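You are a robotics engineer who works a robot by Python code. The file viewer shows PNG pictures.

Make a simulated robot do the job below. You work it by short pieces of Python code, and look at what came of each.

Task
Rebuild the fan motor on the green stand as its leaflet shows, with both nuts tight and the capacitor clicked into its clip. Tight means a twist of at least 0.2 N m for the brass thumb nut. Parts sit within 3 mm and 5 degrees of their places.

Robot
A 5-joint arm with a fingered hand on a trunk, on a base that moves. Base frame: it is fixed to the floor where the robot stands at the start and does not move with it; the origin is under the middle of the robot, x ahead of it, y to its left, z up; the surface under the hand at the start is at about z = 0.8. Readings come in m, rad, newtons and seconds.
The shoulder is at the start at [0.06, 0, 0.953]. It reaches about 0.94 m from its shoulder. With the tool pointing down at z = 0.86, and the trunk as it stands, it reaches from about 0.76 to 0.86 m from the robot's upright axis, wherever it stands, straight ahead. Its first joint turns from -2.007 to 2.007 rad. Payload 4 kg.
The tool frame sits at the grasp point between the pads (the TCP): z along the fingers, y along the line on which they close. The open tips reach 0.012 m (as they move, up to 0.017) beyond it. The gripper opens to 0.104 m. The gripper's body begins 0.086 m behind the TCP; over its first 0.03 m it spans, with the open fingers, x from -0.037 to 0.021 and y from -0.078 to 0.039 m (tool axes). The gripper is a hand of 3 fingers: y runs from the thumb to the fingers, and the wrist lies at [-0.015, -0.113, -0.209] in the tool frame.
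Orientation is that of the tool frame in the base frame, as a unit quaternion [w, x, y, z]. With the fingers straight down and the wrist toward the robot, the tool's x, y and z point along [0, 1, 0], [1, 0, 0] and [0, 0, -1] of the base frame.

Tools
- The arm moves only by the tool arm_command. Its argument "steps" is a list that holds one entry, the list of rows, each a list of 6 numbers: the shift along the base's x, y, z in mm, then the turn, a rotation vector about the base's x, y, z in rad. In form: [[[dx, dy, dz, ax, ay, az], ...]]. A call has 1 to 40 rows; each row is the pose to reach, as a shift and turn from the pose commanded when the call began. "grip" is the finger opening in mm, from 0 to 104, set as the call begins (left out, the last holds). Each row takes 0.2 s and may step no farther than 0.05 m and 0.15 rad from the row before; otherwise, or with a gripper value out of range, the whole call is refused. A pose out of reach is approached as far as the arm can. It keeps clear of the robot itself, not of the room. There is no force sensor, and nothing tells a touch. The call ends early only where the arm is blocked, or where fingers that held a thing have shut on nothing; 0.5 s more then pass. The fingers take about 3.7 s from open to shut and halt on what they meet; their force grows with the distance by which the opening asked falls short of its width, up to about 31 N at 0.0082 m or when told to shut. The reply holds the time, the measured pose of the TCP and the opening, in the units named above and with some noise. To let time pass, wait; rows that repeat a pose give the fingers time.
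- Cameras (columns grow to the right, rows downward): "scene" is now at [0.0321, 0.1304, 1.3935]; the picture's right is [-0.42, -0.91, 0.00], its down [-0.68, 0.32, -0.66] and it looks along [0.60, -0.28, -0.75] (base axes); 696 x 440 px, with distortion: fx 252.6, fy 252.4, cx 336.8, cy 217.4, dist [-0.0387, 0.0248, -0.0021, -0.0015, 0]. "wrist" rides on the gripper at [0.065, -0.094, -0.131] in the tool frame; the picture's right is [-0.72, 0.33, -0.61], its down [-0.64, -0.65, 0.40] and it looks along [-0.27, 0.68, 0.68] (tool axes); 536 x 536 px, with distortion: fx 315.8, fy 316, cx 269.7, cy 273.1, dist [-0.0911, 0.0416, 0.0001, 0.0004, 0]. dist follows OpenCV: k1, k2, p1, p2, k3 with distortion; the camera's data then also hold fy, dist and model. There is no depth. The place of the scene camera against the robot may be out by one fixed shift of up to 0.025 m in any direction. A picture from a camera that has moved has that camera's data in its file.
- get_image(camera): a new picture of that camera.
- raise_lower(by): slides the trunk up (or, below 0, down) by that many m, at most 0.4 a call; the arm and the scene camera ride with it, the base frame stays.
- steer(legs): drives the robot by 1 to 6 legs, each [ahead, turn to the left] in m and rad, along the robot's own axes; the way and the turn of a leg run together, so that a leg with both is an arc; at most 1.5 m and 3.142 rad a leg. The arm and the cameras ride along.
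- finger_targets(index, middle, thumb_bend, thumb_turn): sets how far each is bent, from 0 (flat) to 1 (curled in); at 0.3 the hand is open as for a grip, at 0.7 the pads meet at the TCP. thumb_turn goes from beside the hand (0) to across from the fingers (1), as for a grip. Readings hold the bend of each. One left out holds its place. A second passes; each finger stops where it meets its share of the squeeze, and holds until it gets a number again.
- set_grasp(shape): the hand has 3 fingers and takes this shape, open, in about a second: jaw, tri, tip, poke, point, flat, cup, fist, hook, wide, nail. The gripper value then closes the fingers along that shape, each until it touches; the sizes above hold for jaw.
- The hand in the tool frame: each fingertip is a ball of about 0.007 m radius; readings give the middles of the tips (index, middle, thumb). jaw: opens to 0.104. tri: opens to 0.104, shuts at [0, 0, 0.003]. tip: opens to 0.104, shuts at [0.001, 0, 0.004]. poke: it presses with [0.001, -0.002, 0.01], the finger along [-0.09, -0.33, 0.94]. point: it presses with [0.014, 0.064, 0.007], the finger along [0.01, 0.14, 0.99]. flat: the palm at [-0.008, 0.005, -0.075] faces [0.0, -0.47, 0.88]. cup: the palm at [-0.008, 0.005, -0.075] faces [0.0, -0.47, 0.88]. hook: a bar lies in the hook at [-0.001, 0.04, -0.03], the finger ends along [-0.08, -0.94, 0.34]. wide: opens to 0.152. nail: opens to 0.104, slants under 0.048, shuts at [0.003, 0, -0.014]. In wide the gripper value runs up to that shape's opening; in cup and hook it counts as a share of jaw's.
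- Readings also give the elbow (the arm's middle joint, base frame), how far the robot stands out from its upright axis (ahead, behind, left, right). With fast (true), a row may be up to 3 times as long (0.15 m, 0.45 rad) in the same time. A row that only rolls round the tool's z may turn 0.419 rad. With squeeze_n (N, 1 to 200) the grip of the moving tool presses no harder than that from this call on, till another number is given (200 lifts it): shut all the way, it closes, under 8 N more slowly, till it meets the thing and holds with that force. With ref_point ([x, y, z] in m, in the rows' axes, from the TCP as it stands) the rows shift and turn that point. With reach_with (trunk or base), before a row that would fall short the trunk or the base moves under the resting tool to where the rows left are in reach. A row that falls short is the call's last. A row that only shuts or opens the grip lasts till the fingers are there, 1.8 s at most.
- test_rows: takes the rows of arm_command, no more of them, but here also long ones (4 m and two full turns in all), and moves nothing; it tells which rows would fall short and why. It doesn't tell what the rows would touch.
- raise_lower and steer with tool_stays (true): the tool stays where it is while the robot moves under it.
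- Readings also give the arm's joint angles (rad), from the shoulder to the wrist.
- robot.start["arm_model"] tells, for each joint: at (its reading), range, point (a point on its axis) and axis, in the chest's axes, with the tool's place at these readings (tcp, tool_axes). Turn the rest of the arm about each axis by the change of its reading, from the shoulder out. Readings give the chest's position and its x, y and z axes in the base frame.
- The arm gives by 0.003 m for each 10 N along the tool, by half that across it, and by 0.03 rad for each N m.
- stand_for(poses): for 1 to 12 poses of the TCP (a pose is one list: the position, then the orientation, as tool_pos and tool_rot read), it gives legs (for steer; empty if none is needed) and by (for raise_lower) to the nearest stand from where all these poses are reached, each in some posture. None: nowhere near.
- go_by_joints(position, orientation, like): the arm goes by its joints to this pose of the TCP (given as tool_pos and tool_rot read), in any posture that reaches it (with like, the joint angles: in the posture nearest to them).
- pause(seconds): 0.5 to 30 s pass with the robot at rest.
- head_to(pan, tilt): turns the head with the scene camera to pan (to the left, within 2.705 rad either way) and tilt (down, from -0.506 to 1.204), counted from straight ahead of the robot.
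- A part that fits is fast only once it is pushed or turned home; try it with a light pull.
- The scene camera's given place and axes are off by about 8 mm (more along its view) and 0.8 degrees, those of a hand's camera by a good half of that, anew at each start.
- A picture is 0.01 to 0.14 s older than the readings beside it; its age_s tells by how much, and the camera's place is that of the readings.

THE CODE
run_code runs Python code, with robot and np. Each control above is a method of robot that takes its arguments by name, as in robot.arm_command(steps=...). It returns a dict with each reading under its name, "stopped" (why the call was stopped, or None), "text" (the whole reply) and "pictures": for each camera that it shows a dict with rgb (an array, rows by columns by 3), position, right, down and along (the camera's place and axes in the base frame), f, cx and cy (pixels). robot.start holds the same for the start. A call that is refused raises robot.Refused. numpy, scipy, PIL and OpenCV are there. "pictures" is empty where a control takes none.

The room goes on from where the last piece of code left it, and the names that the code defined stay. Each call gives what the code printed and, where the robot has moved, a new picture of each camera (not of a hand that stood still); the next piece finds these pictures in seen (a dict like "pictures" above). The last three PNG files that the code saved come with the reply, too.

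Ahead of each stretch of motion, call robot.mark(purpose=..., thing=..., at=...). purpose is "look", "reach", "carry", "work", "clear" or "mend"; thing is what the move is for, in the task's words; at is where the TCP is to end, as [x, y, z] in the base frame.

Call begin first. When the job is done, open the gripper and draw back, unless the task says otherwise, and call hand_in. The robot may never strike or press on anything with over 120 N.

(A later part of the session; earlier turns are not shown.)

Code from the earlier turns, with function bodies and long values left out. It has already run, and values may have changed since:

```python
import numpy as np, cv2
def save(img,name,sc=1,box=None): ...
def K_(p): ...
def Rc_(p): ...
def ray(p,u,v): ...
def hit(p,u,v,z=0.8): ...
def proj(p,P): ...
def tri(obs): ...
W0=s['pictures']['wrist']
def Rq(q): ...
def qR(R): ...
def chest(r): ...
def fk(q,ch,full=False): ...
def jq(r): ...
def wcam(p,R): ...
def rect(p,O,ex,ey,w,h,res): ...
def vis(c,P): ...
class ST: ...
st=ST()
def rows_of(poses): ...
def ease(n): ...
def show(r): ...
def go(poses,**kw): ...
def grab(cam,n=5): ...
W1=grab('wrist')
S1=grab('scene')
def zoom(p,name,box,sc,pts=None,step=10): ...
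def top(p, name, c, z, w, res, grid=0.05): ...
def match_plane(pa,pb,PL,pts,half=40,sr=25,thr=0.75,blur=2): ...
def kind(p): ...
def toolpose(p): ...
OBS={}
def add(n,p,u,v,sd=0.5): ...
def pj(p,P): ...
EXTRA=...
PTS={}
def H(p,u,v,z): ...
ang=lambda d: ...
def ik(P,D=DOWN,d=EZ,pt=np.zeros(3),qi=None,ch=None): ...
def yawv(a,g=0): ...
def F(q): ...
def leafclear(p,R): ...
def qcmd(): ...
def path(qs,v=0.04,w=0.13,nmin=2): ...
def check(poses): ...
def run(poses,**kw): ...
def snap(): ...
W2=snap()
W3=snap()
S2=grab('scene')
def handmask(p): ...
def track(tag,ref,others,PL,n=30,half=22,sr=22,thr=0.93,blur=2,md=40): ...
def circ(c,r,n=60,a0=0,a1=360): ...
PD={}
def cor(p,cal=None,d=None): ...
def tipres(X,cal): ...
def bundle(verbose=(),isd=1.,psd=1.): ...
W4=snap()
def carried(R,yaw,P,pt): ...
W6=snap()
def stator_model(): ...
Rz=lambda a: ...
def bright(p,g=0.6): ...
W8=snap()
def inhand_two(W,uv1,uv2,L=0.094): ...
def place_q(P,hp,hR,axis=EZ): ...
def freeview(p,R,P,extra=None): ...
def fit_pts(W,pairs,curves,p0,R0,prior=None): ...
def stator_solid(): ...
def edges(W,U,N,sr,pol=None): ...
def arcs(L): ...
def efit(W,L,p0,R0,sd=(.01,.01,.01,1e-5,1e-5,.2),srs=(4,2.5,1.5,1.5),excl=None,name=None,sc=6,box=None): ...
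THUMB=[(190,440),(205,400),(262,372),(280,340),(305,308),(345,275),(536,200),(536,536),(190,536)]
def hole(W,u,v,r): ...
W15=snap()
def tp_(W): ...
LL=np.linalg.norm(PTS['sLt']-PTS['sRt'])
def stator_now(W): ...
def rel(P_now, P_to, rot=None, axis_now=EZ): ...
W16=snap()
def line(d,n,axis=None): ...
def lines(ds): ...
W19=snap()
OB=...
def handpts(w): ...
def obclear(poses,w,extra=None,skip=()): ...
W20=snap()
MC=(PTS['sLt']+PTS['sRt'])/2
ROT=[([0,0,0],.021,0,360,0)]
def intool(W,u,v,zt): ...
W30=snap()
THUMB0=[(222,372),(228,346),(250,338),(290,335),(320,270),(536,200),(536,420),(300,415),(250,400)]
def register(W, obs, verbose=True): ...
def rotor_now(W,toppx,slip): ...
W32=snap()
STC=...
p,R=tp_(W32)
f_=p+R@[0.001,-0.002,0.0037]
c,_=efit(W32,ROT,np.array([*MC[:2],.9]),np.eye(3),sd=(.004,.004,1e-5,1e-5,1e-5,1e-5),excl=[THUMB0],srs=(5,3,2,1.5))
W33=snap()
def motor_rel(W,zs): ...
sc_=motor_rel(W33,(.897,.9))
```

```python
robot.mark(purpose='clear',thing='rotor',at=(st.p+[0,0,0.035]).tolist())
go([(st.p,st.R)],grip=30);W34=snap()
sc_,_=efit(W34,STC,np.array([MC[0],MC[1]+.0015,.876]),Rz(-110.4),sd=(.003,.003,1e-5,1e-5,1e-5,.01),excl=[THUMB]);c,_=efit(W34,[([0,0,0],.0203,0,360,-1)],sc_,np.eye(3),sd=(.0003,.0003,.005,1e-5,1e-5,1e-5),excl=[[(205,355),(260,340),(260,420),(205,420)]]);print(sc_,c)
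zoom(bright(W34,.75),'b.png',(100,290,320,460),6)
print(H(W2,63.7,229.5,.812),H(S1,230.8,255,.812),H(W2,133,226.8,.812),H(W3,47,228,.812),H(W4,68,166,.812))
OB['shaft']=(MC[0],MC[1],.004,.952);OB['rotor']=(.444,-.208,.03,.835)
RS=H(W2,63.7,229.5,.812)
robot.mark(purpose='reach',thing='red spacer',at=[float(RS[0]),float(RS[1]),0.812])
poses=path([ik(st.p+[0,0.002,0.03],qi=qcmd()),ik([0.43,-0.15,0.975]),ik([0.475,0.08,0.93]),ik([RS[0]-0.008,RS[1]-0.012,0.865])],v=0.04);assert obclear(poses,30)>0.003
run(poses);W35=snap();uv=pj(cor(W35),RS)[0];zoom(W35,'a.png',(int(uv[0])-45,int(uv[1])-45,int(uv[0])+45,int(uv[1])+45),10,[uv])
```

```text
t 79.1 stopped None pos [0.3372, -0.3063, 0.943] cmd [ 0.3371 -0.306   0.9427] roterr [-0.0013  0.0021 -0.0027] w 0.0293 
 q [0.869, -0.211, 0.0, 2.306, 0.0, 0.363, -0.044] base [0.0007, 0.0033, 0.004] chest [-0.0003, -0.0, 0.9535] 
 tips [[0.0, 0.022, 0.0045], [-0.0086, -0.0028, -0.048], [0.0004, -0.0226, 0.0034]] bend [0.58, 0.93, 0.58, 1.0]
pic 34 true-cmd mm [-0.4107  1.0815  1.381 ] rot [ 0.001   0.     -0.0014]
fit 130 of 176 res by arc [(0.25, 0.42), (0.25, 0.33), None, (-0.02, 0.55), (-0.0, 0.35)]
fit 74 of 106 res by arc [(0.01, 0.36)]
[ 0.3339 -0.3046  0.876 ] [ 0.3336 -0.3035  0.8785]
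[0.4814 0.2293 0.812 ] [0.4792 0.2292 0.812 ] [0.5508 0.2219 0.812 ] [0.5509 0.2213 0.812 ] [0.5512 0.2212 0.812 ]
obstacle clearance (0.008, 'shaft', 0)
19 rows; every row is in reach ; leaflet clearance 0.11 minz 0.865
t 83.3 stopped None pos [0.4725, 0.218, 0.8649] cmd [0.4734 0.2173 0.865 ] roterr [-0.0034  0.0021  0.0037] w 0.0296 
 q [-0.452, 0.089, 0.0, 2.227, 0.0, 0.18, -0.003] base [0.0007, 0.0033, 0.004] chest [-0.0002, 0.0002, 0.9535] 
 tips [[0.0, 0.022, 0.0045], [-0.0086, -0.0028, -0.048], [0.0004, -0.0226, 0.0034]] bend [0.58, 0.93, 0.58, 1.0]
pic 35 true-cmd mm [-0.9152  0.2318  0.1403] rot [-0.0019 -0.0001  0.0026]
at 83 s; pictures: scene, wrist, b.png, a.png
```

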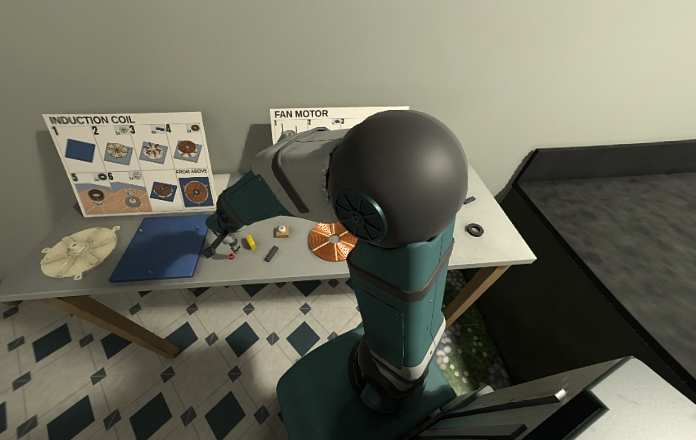

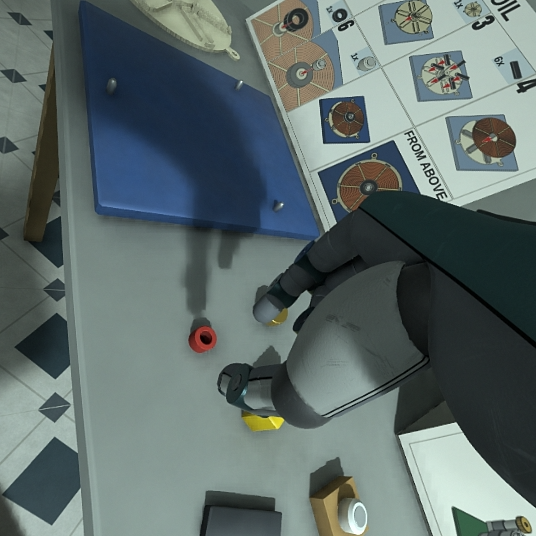

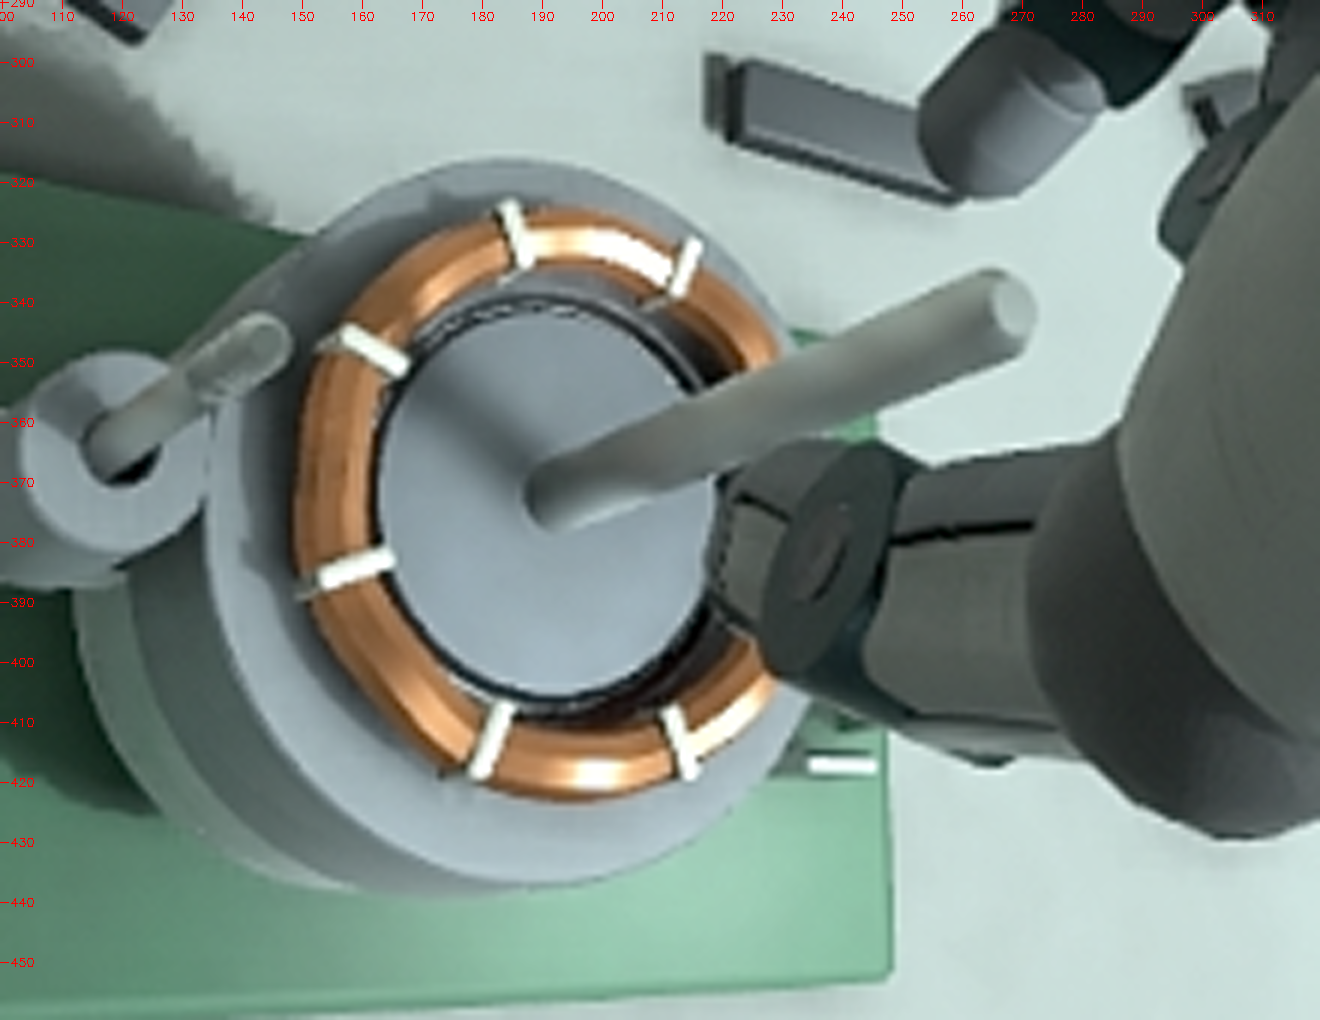

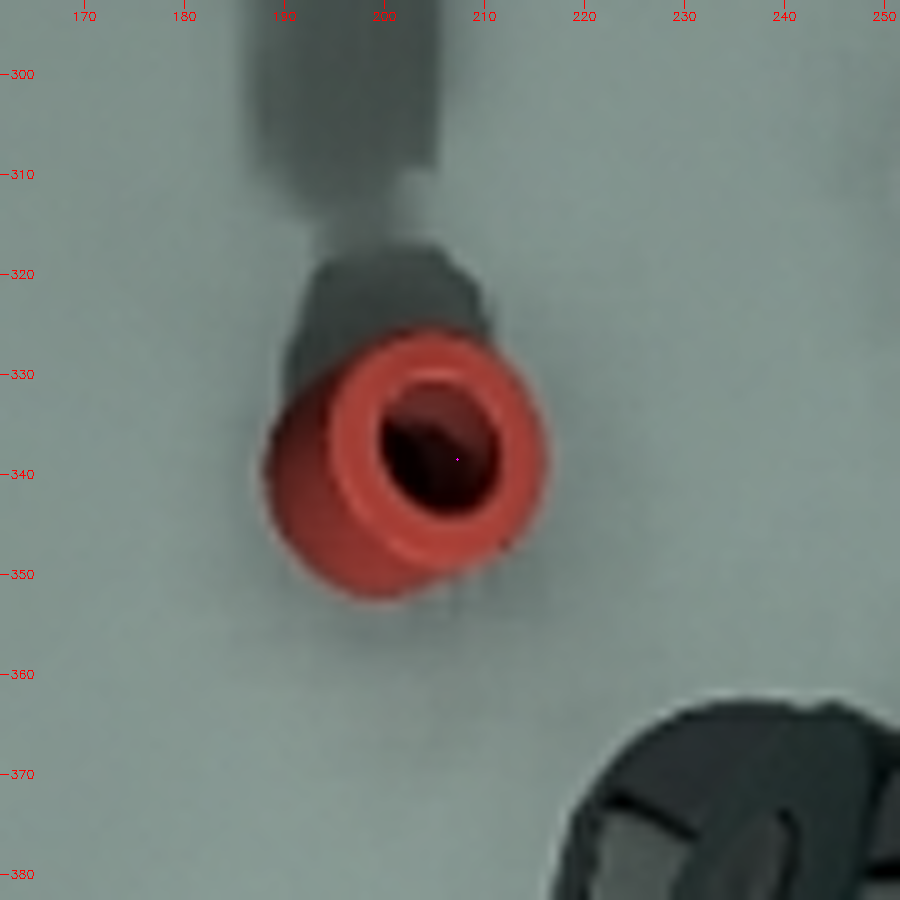

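```python
A,B,C_,A2=PTS['A'],PTS['B'],PTS['C'],PTS['A2'];ex=(C_-A)/np.linalg.norm(C_-A);up=(B-A)/np.linalg.norm(B-A);LF2=(A2-0.3*ex+0.3*up,ex,-up,0.3,0.3,0.0004);LF=(A+0.3*up,ex,-up,0.42,0.3,0.0004)
for k in [k for k in OBS if k[:2] in('f1','f4')]: OBS.pop(k)
track(1,W2,[W0,W3,W4,W6,W8,W35],LF2,30);track(4,W20,[W0,W1,W2,W16,W19,W30,W34],LF,22)
def ring(W,uv,z,L,**k):
    c,_=efit(W,L,H(W,*uv,z),np.eye(3),sd=(.003,.003,1e-5,1e-5,1e-5,1e-5),srs=(2,1.5,1.5),**k);return pj(cor(W),c)[0]
SP=[([0,0,0],.0044,0,360,1),([0,0,0],.0076,-100,80,0)]
add('red',W35,*ring(W35,(205.5,337.3),.811,SP),0.3);add('red',W2,*ring(W2,(63.7,229.5),.811,SP),0.3);add('red',S1,230.8,255,0.7)
NT=[([0,0,0],.0029,0,360,1),([0,0,0],.012,-100,80,0)]
for W,uv in((W2,(133,226.8)),(W3,(47,228)),(W4,(68,166))):add('nut1',W,*ring(W,uv,.811,NT),0.4)
add('sLt',W34,143.7,345.8,0.5);add('sLt',W30,120.5,360.3,0.4);add('shT',W34,268.5,341.2,0.4);add('shB',W34,192,372,0.5)
EXTRA.append(lambda X,cal:[(X['shT'][2]-X['shB'][2]-X['rtop'][2]+X['rbase'][2])/.0005,*((X['shB']-X['bush'])[:2]/.0005),*((X['bush']-(X['sLt']+X['sRt'])/2)[:2]/.0002)])
bundle(['red','nut1','sLt','sRt','bush','shT','shB','rtop','rbase'],0.5,3);MC=(PTS['sLt']+PTS['sRt'])/2
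RS=PTS['red'];print('bottom',efit(W35,[([0,0,0],.0076,110,250,0)],RS-[0,0,.01],np.eye(3),sd=(1e-5,1e-5,.004,1e-5,1e-5,1e-5))[0])
print('nut bottom',efit(W3,[([0,0,0],.012,130,260,0)],PTS['nut1']-[0,0,.01],np.eye(3),sd=(1e-5,1e-5,.004,1e-5,1e-5,1e-5),name='a.png',box=(5,195,85,265))[0])
```

```text
1 28
4 19
fit 42 of 42 res by arc [(0.0, 0.19), (0.23, 0.22)]
fit 41 of 42 res by arc [(-0.0, 0.24), (0.24, 0.28)]
fit 46 of 46 res by arc [(-0.26, 0.26), (0.21, 0.18)]
fit 45 of 46 res by arc [(0.13, 0.86), (0.23, 0.34)]
fit 38 of 46 res by arc [(0.02, 0.67), (0.26, 0.44)]
w [ 0.0015 -0.0004  0.0099 -0.0004  0.0119  0.0012] sd [0.0006 0.0005 0.0011 0.0016 0.0017 0.0012] 
 i [-0.0002 -0.0016 -0.0006  0.0004  0.0001] [0.0016 0.0015 0.0015 0.0017 0.0012] cost 71.7 rms [0.39, 0.38, 0.18, 0.41, 0.34, 0.4, 0.13, 0.29, 0.56, 0.16, 0.28, 0.33, 0.18, 0.26, 0.12, 0.13, 0.16]
  rbase [ 0.444  -0.2078  0.856 ] [0.0011 0.0011 0.0028] [[-0.0, -0.1], [0.4, 0.1], [-0.0, 0.1]]
  bush [ 0.334  -0.3057  0.8462] [0.0005 0.0007 0.0014] [[0.5, 0.2], [-0.2, 0.1], [0.5, -0.9], [-0.1, 0.0]]
  sRt [ 0.3178 -0.3495  0.911 ] [0.0005 0.0008 0.0012] [[0.0, 0.5], [0.1, -0.3], [-0.1, -0.1], [0.1, 0.0], [1.8, 1.5]]
  sLt [ 0.3505 -0.262   0.9111] [0.0005 0.0006 0.0012] [[-0.2, 0.5], [0.0, 0.1], [-0.2, -0.1], [-0.1, -0.1], [0.1, 0.1], [0.0, 0.1], [-0.0, 0.1]]
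  rtop [ 0.444  -0.2081  0.9308] [0.0011 0.0011 0.0021] [[-0.4, -0.0], [0.3, 0.1], [0.0, -0.1]]
  red [0.4826 0.2298 0.8099] [0.001  0.0005 0.0017] [[0.0, -0.0], [-0.0, 0.0], [-0.1, -0.3]]
  nut1 [0.5512 0.2211 0.8122] [0.0011 0.0007 0.0018] [[0.3, -0.1], [0.2, -0.1], [-0.2, 0.0]]
  shT [ 0.3334 -0.3081  0.9493] [0.0006 0.0023 0.0025] [[0.0, -0.0]]
  shB [ 0.3337 -0.3057  0.8745] [0.0006 0.0009 0.0017] [[-0.1, -0.2]]
fit 15 of 15 res by arc [(0.0, 0.24)]
bottom [0.4826 0.2298 0.7994]
fit 20 of 22 res by arc [(0.01, 0.49)]
nut bottom [0.5512 0.2211 0.8011]
at 83 s; pictures: a.png
```

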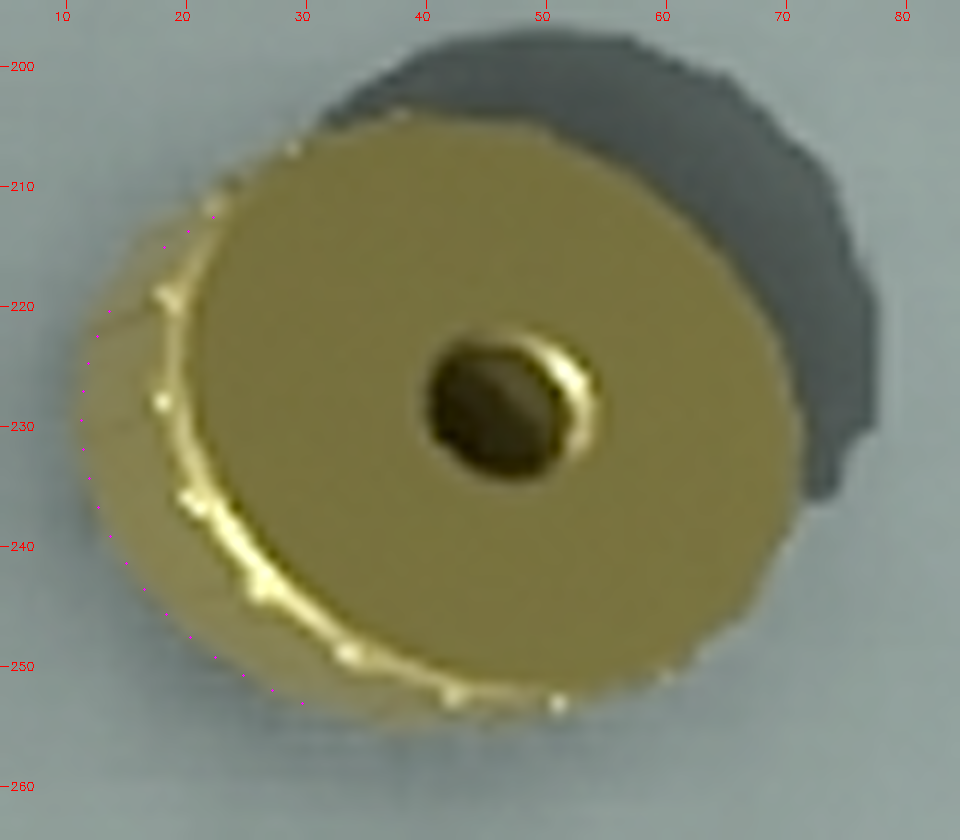

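```python
PG=np.array([0.0006,-0.0005,0])
p,R=tp_(W35);off=p-st.p;print(off*1e3)
G=np.array([RS[0],RS[1],0.8115])-[off[0]*.6,off[1]*.6,0]
run(path([ik(G+[0,0,0.018],pt=PG),ik(G,pt=PG)],v=0.016),grip=26);W36=snap()
c,_=efit(W36,[([0,0,0],.0044,0,360,1),([0,0,0],.0076,-30,100,0)],RS,np.eye(3),sd=(.003,.003,1e-5,1e-5,1e-5,1e-5),name='a.png',box=(205,295,305,395));p,R=tp_(W36);print(R.T@(c-p))
```

```text
[-0.6164 -0.2991  0.1008]
7 rows; every row is in reach ; leaflet clearance 0.135 minz 0.8115
t 84.9 stopped None pos [0.4839, 0.229, 0.8126] cmd [0.4837 0.2296 0.8115] roterr [ 0.0011  0.0017 -0.0023] w 0.0264 
 q [-0.466, 0.237, 0.0, 2.225, 0.0, 0.035, 0.002] base [0.0007, 0.0033, 0.004] chest [-0.0005, -0.0, 0.9536] 
 tips [[-0.0003, 0.0191, 0.0044], [-0.0089, -0.0039, -0.0469], [0.0011, -0.0211, 0.003]] bend [0.6, 0.93, 0.61, 1.0]
pic 36 true-cmd mm [-0.0228 -0.4556  1.5695] rot [ 0.0019  0.0027 -0.0015]
fit 35 of 37 res by arc [(0.02, 0.35), (0.25, 0.3)]
[0.0005 0.0003 0.0032]
at 85 s; pictures: scene, wrist, a.png
```

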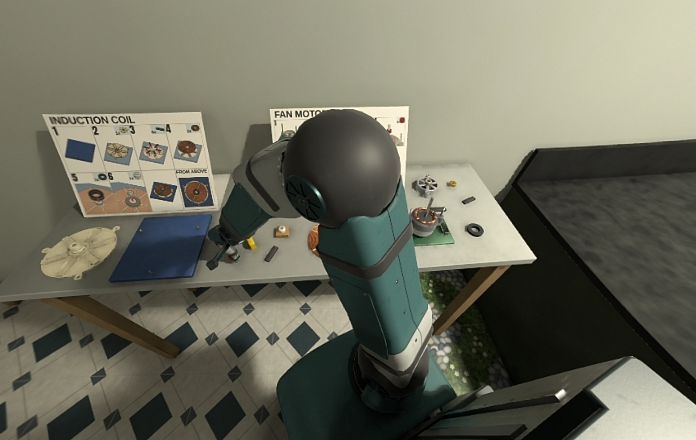

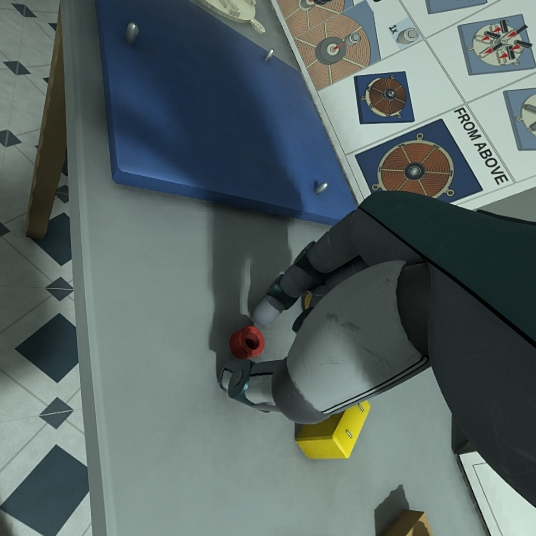

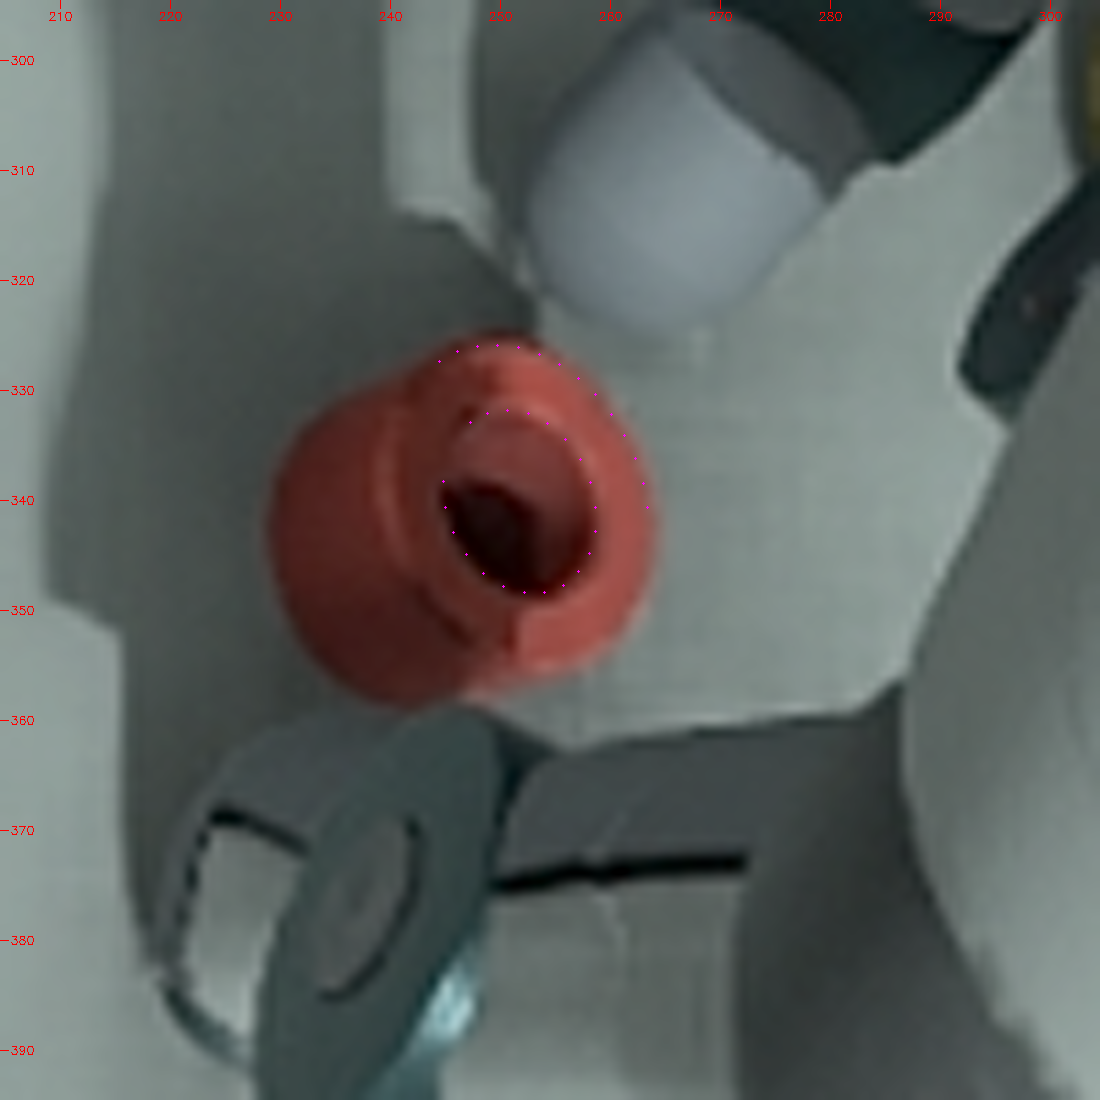

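```python
go(lines([[0,0,-1.5],[0,0,-1.5]]),grip=9,squeeze_n=4)
go([(st.p,st.R)]) if st.r['width']>0.0165 else None
W37=snap();zoom(bright(W37,.75),'a.png',(205,295,305,395),10)
```

```text
t 85.7 stopped None pos [0.4839, 0.2307, 0.8117] cmd [0.4837 0.2296 0.81  ] roterr [ 0.0011  0.0017 -0.0025] w 0.0147 
 q [-0.466, 0.239, 0.0, 2.224, 0.0, 0.035, 0.002] base [0.0007, 0.0033, 0.004] chest [-0.0005, 0.0001, 0.9535] 
 tips [[0.0013, 0.0128, 0.0039], [-0.0089, -0.0039, -0.0469], [0.0004, -0.015, 0.0034]] bend [0.64, 0.93, 0.64, 1.0]
pic 37 true-cmd mm [-0.2642  0.6254  2.2952] rot [ 0.002   0.0015 -0.0011]
at 86 s; pictures: scene, wrist, a.png
```

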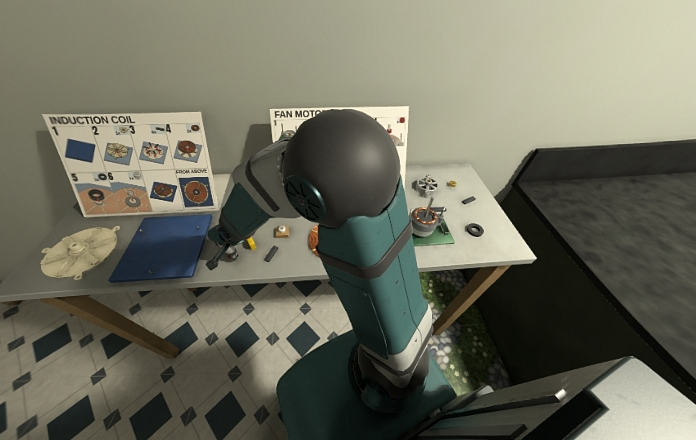

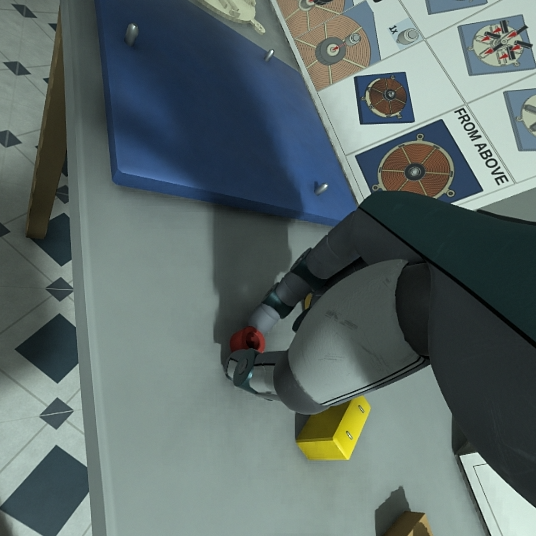

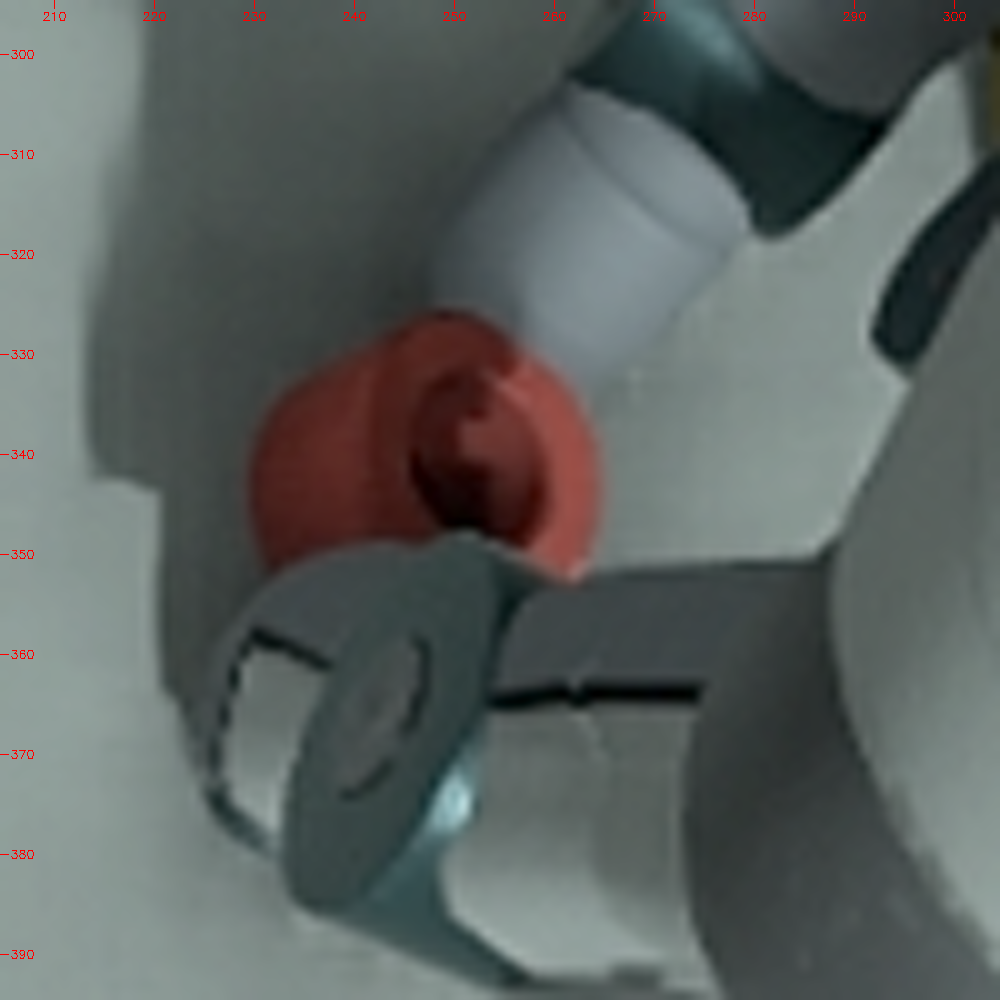

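```python
S5=grab('scene',9);PD[id(S5)]=PD[id(S2)]
V=np.array([[*MC[:2],z] for z in np.arange(.875,.951,.015)])
zoom(S5,'a.png',(400,185,460,240),18,pj(cor(S5),np.r_[V,[PTS['shT'],PTS['sLt'],PTS['sRt']]]),step=5);print(pj(cor(S5),[V[-1],PTS['shT']]))
zoom(W37,'b.png',(280,385,385,470),11);zoom(W2,'c.png',(70,255,145,310),15)
for P in([0.385,-0.27,0.97],[0.39,-0.255,0.97],[0.30,-0.30,0.965],[0.31,-0.285,0.965]):
    q=ik(P);print(P,q,pj(cor(wcam(*F(q))),PTS['shT']))
```

```text
[[431.8093 197.4009]
 [432.5845 197.5165]]
[0.385, -0.27, 0.97] [ 0.7283 -0.193   2.1961  0.4928 -0.0002] [[304.8835 427.0109]]
[0.39, -0.255, 0.97] [ 0.6935 -0.2097  2.2112  0.4943 -0.0002] [[322.0434 432.5245]]
[0.3, -0.3, 0.965] [ 0.9345 -0.3073  2.309   0.4942 -0.0002] [[228.0514 288.3989]]
[0.31, -0.285, 0.965] [ 0.8897 -0.3236  2.3219  0.4975 -0.0002] [[254.8892 300.2215]]
at 86 s; pictures: a.png, b.png, c.png
```

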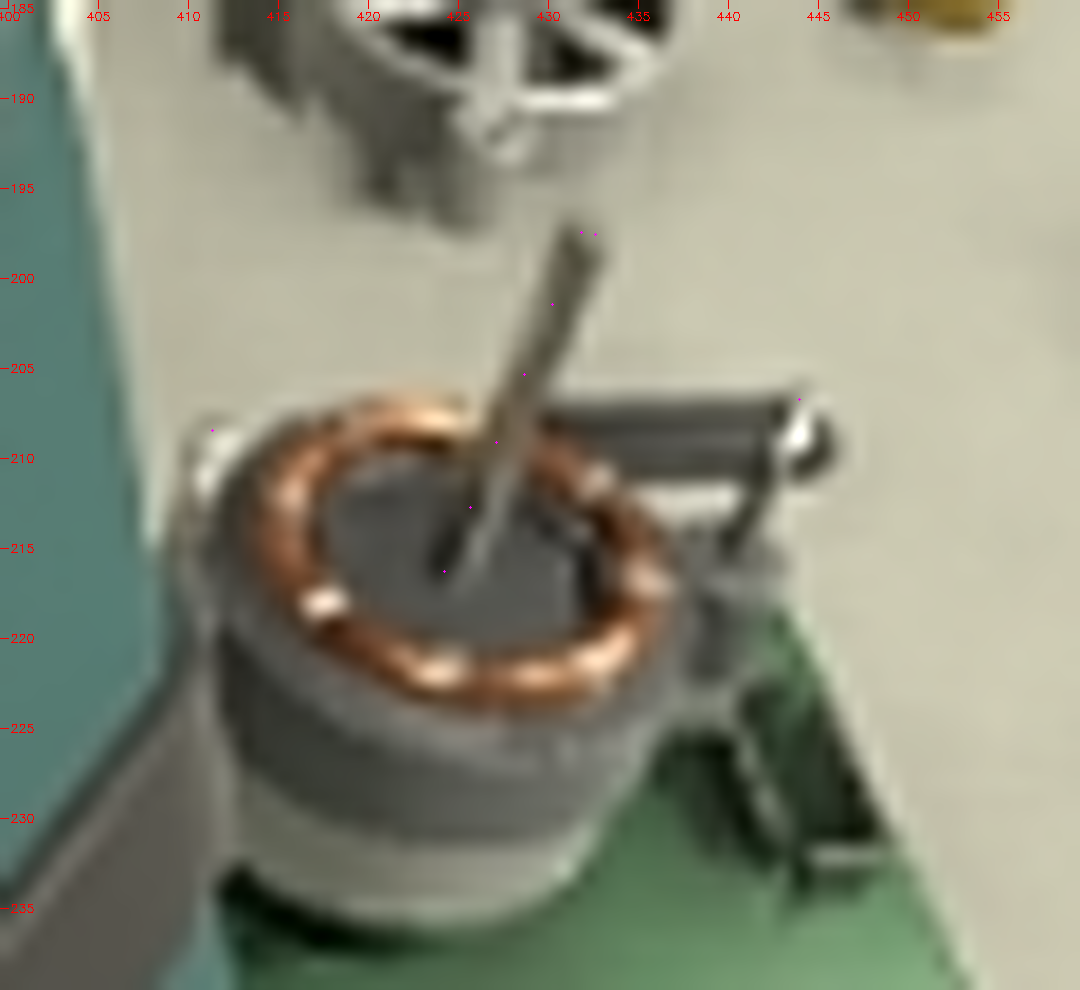

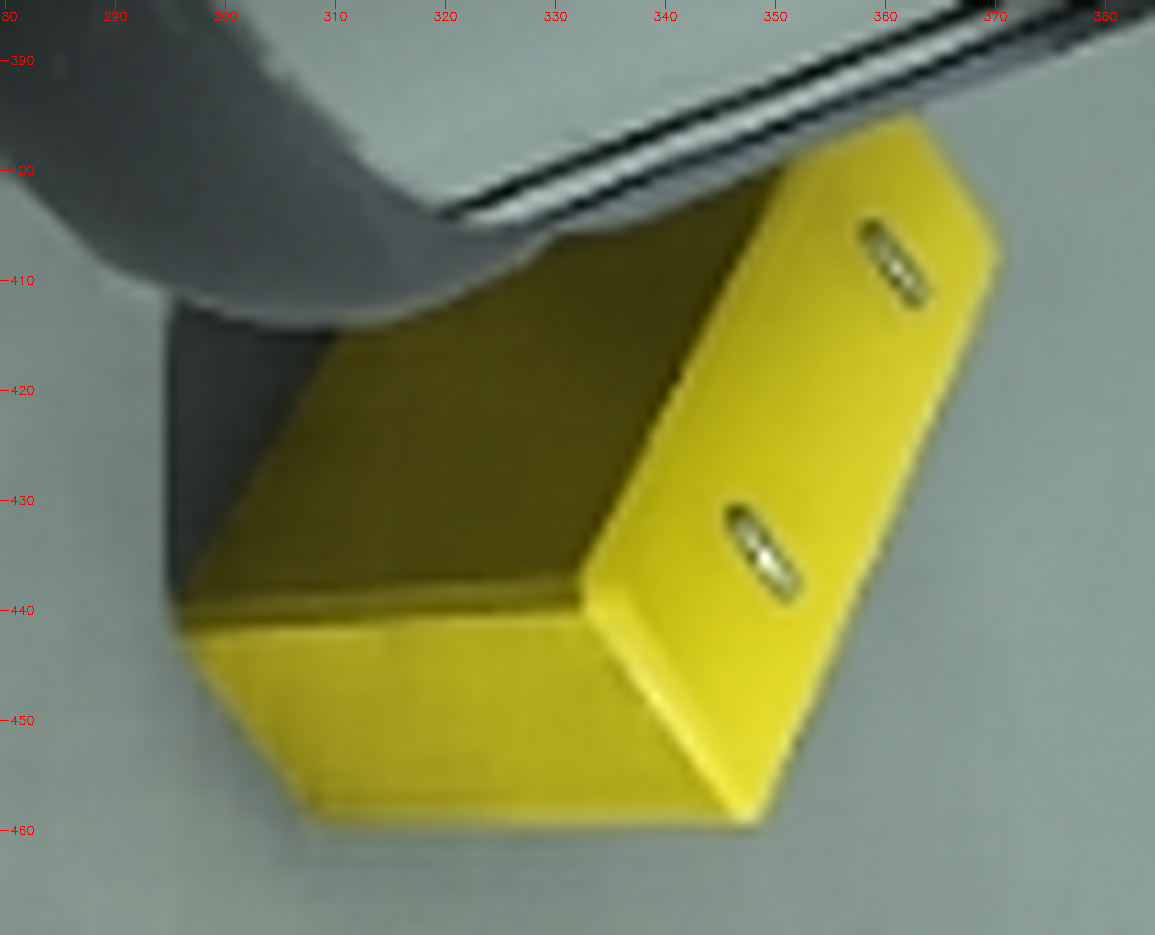

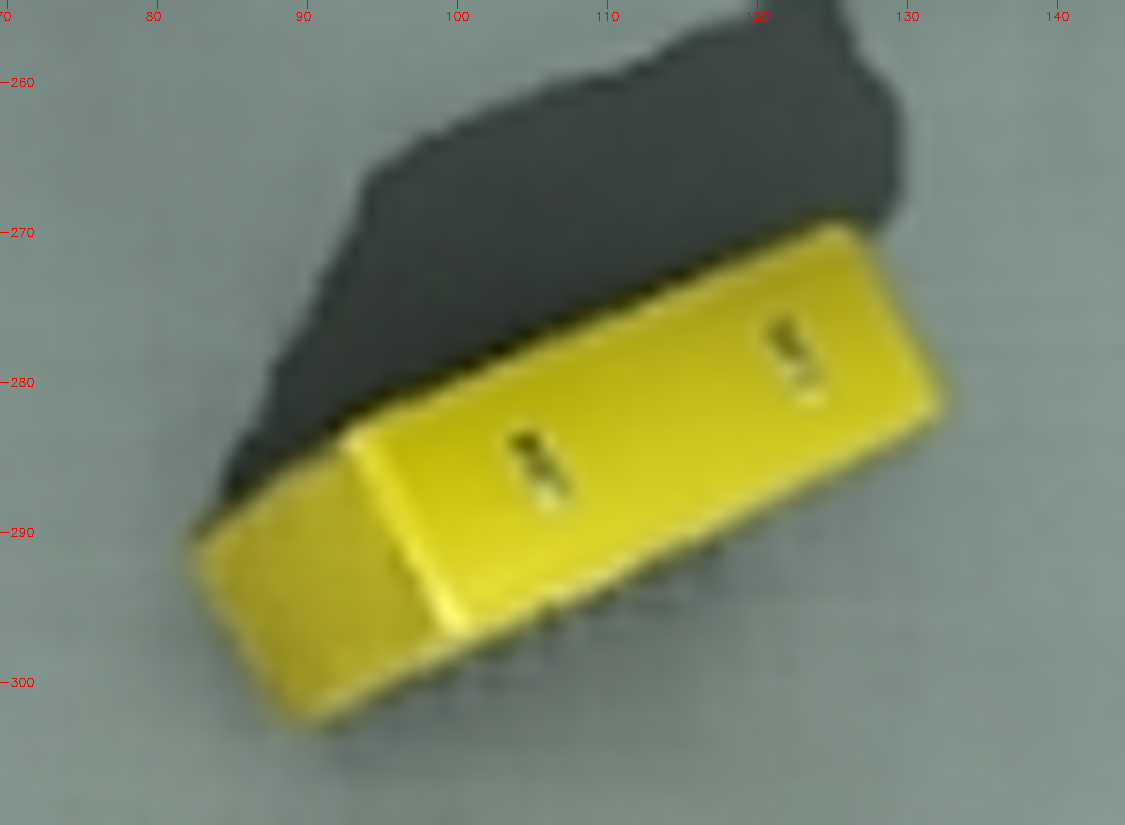

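```python
add('tN',W37,349,435,0.5);add('tF',W37,360.7,408.5,0.5);add('tN',W2,105.4,286,0.5);add('tF',W2,122.6,278.6,0.5);add('shT',S5,431.8,197.3,0.6)
robot.mark(purpose='carry',thing='red spacer',at=[float(MC[0]),float(MC[1]),0.93])
poses=path([ik(st.p+[0,0,0.025]),ik([0.478,0.17,0.90]),ik([0.45,-0.1,0.965]),ik([0.385,-0.27,0.972])],v=0.035);assert obclear(poses,16)>0.003
run(poses);W38=snap();zoom(bright(W38,.75),'a.png',(205,295,345,465),7,pj(cor(W38),[[*MC[:2],.9515]]))
```

```text
obstacle clearance (0.0196, 'cap', 2)
20 rows; every row is in reach ; leaflet clearance 0.103 minz 0.8156
t 90.2 stopped None pos [0.3847, -0.2694, 0.9713] cmd [ 0.385 -0.27   0.972] roterr [-0.001  -0.0026 -0.0004] w 0.0131 
 q [0.728, -0.199, 0.0, 2.194, 0.0, 0.501, 0.002] base [0.0007, 0.0033, 0.004] chest [-0.0003, 0.0001, 0.9535] 
 tips [[-0.0003, 0.0123, 0.0038], [-0.0079, -0.0037, -0.0554], [0.0008, -0.0136, 0.0024]] bend [0.65, 0.98, 0.66, 1.0]
pic 38 true-cmd mm [0.2736 0.3034 1.594 ] rot [-0.0001 -0.0031 -0.0014]
at 90 s; pictures: scene, wrist, a.png
```

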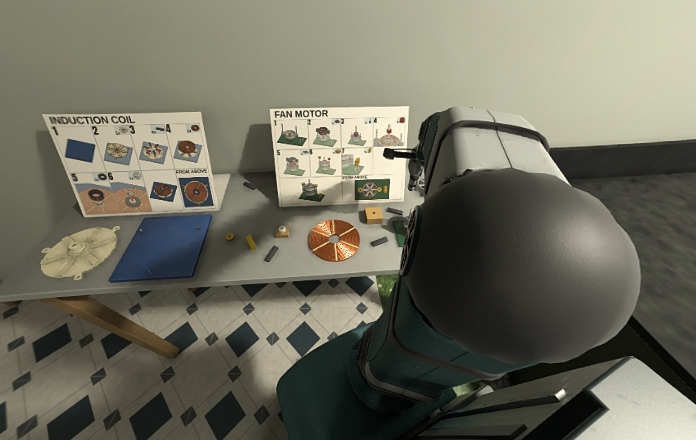

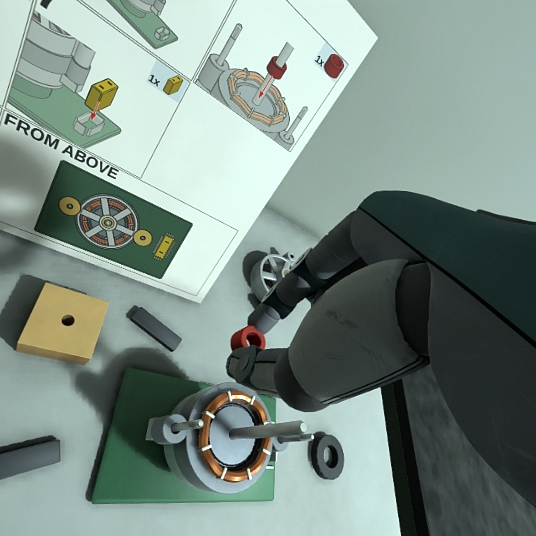

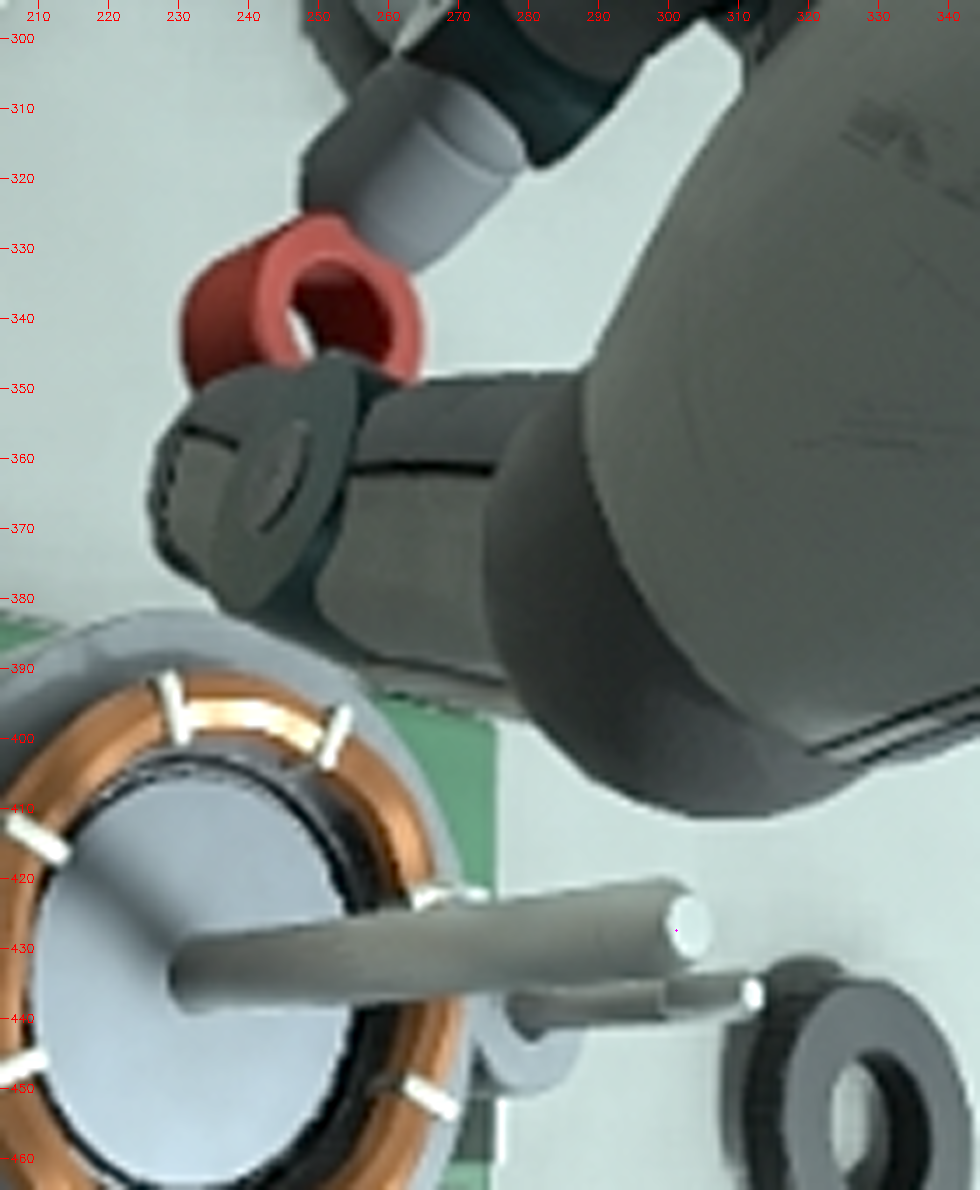

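```python
zoom(W38,'b.png',(150,405,215,455),12,pj(cor(W38),[PTS['sLt']]))
def blob(W,uv,r):
    g=W['rgb'].astype(float).sum(2);Y,X=np.mgrid[:536,:536];m=(X-uv[0])**2+(Y-uv[1])**2<r*r;w=np.clip(g-0.9*g[m].max(),0,None)*m;return (X*w).sum()/w.sum(),(Y*w).sum()/w.sum()
add('shT',W38,303,426.8,0.3);add('sRt',W38,312,436.3,0.3);add('shB',W38,232.5,433.3,0.6)
track(5,W38,[W1,W20,W16,W30,W34],LF,10)
EXTRA.append(lambda X,cal:[(X['red'][2]-0.8115)/0.001,(X['tN'][2]-X['tF'][2])/.0003,(X['nut1'][2]-X['nut2'][2])/.0005])
add('red',W36,251.8,340.2,0.4)
for k in [k for k in OBS if k[:2] in('f1',)]: OBS.pop(k)
track(1,W2,[W0,W3,W4,W6,W8,W35,W36,W37],LF2,30)
bundle(['red','nut1','nut2','sLt','sRt','shT','shB','tN','tF','bN','bF','bellhub'],0.5,3);MC=(PTS['sLt']+PTS['sRt'])/2
SPH=[([0,0,0],.0044,-10,190,1),([0,0,0],.0077,-20,70,0),([0,0,0],.0077,130,200,0),([0,0,-.010],.0077,170,250,0)]
TOOLUP=np.diag([-1.,1,-1])
def held(W,L,c0,name=None,sd=(.001,.001,.0006,.03,.06,1e-5)):
    p,R=tp_(W);c,Rr=efit(W,L,p+R@c0,R@TOOLUP,sd=sd,srs=(3,2,1.5),name=name,box=(200,290,305,395));print('in tool',R.T@(c-p),'axis',Rr[:,2]);return c,Rr
c,Rr=held(W38,SPH,np.array([.0005,-.0007,.0015]),'a.png');cb=c-0.010*Rr[:,2]
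run(path([rel(cb,PTS['shT']+[0.008,0.005,0.008]),rel(cb,PTS['shT']+[0,0,0.003])],v=0.018));W39=snap()
zoom(bright(W39,.75),'c.png',(100,300,290,420),7,pj(cor(W39),[PTS['sLt'],PTS['shB'],PTS['shT'],(PTS['shB']+PTS['shT'])/2,(PTS['shB']+3*PTS['shT'])/4]))
```

```text
5 9
1 28
w [ 0.0018 -0.0006  0.0095 -0.0007  0.0118  0.0015] sd [0.0005 0.0005 0.0009 0.0014 0.0014 0.001 ] 
 i [ 0.0004 -0.0015 -0.0009  0.0004 -0.0002] [0.0015 0.0014 0.0015 0.0016 0.001 ] cost 90.8 rms [0.39, 0.38, 0.2, 0.42, 0.34, 0.48, 0.12, 0.34, 0.62, 0.17, 0.24, 0.34, 0.53, 0.27, 0.3, 0.12, 0.15, 0.57, 0.11, 0.04, 0.1, 0.22]
  bellhub [ 0.489  -0.4592  0.8357] [0.0011 0.0013 0.0015] [[-0.2, 0.1], [0.3, 0.2], [0.3, 0.2], [-0.0, -0.0], [-0.6, -0.3]]
  nut2 [ 0.4622 -0.5564  0.8139] [0.001  0.0016 0.0014] [[0.0, -0.1], [0.0, -0.3], [-0.1, 0.0], [0.3, 0.1], [-0.5, -0.2]]
  sRt [ 0.3176 -0.3494  0.9121] [0.0005 0.0007 0.001 ] [[0.1, 0.8], [0.1, -0.4], [-0.1, -0.2], [0.3, -0.1], [2.7, 1.0], [-0.7, 0.0]]
  sLt [ 0.3504 -0.2618  0.9121] [0.0005 0.0006 0.001 ] [[-0.2, 0.6], [-0.0, 0.0], [-0.2, -0.0], [-0.3, -0.0], [0.1, 0.1], [0.3, 0.1], [-0.0, 0.1]]
  bN [ 0.4536 -0.4289  0.825 ] [0.0008 0.001  0.0013] [[-0.1, 0.0], [0.2, 0.1], [0.1, 0.1], [-0.2, -0.1]]
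  bF [ 0.5248 -0.4896  0.825 ] [0.001  0.0012 0.0013] [[0.1, 0.0], [0.2, 0.3], [-0.1, 0.1], [-0.0, -0.1]]
  red [0.4823 0.2299 0.8111] [0.0007 0.0004 0.0008] [[0.1, -0.0], [-0.1, -0.1], [-0.1, -0.4], [-0.1, 0.1]]
  nut1 [0.5505 0.2208 0.8138] [0.0009 0.0006 0.0014] [[0.4, -0.0], [0.1, 0.0], [-0.2, -0.0]]
  shT [ 0.3334 -0.3069  0.9507] [0.0005 0.0013 0.0014] [[-0.1, -0.0], [0.5, 0.1], [0.0, -0.0]]
  shB [ 0.3338 -0.3056  0.875 ] [0.0005 0.0008 0.0014] [[-0.1, -0.3], [0.1, 0.4]]
  tN [0.4904 0.1672 0.8296] [0.0008 0.0005 0.001 ] [[-0.1, 0.0], [0.2, 0.1]]
  tF [0.5084 0.1695 0.8295] [0.0008 0.0005 0.001 ] [[0.1, 0.0], [-0.1, -0.1]]
fit 36 of 37 res by arc [(0.08, 0.35), (-0.05, 0.6), (0.06, 0.62), (0.01, 0.2)]
in tool [ 0.0006 -0.0002  0.0012] axis [ 0.0282 -0.0227  0.9993]
7 rows; every row is in reach ; leaflet clearance 0.111 minz 0.964
t 92.1 stopped None pos [0.3332, -0.3089, 0.9637] cmd [ 0.3333 -0.3087  0.964 ] roterr [-0.0019 -0.0007 -0.0007] w 0.0131 
 q [0.883, -0.22, 0.0, 2.236, 0.0, 0.478, 0.0] base [0.0007, 0.0033, 0.004] chest [-0.0003, 0.0001, 0.9535] 
 tips [[-0.0003, 0.0123, 0.0038], [-0.0079, -0.0037, -0.0554], [0.0008, -0.0136, 0.0024]] bend [0.65, 0.98, 0.66, 1.0]
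pic 39 true-cmd mm [-0.32    0.0027  0.1567] rot [-0.0015 -0.0023 -0.0013]
at 92 s; pictures: scene, wrist, b.png, a.png, c.png
```

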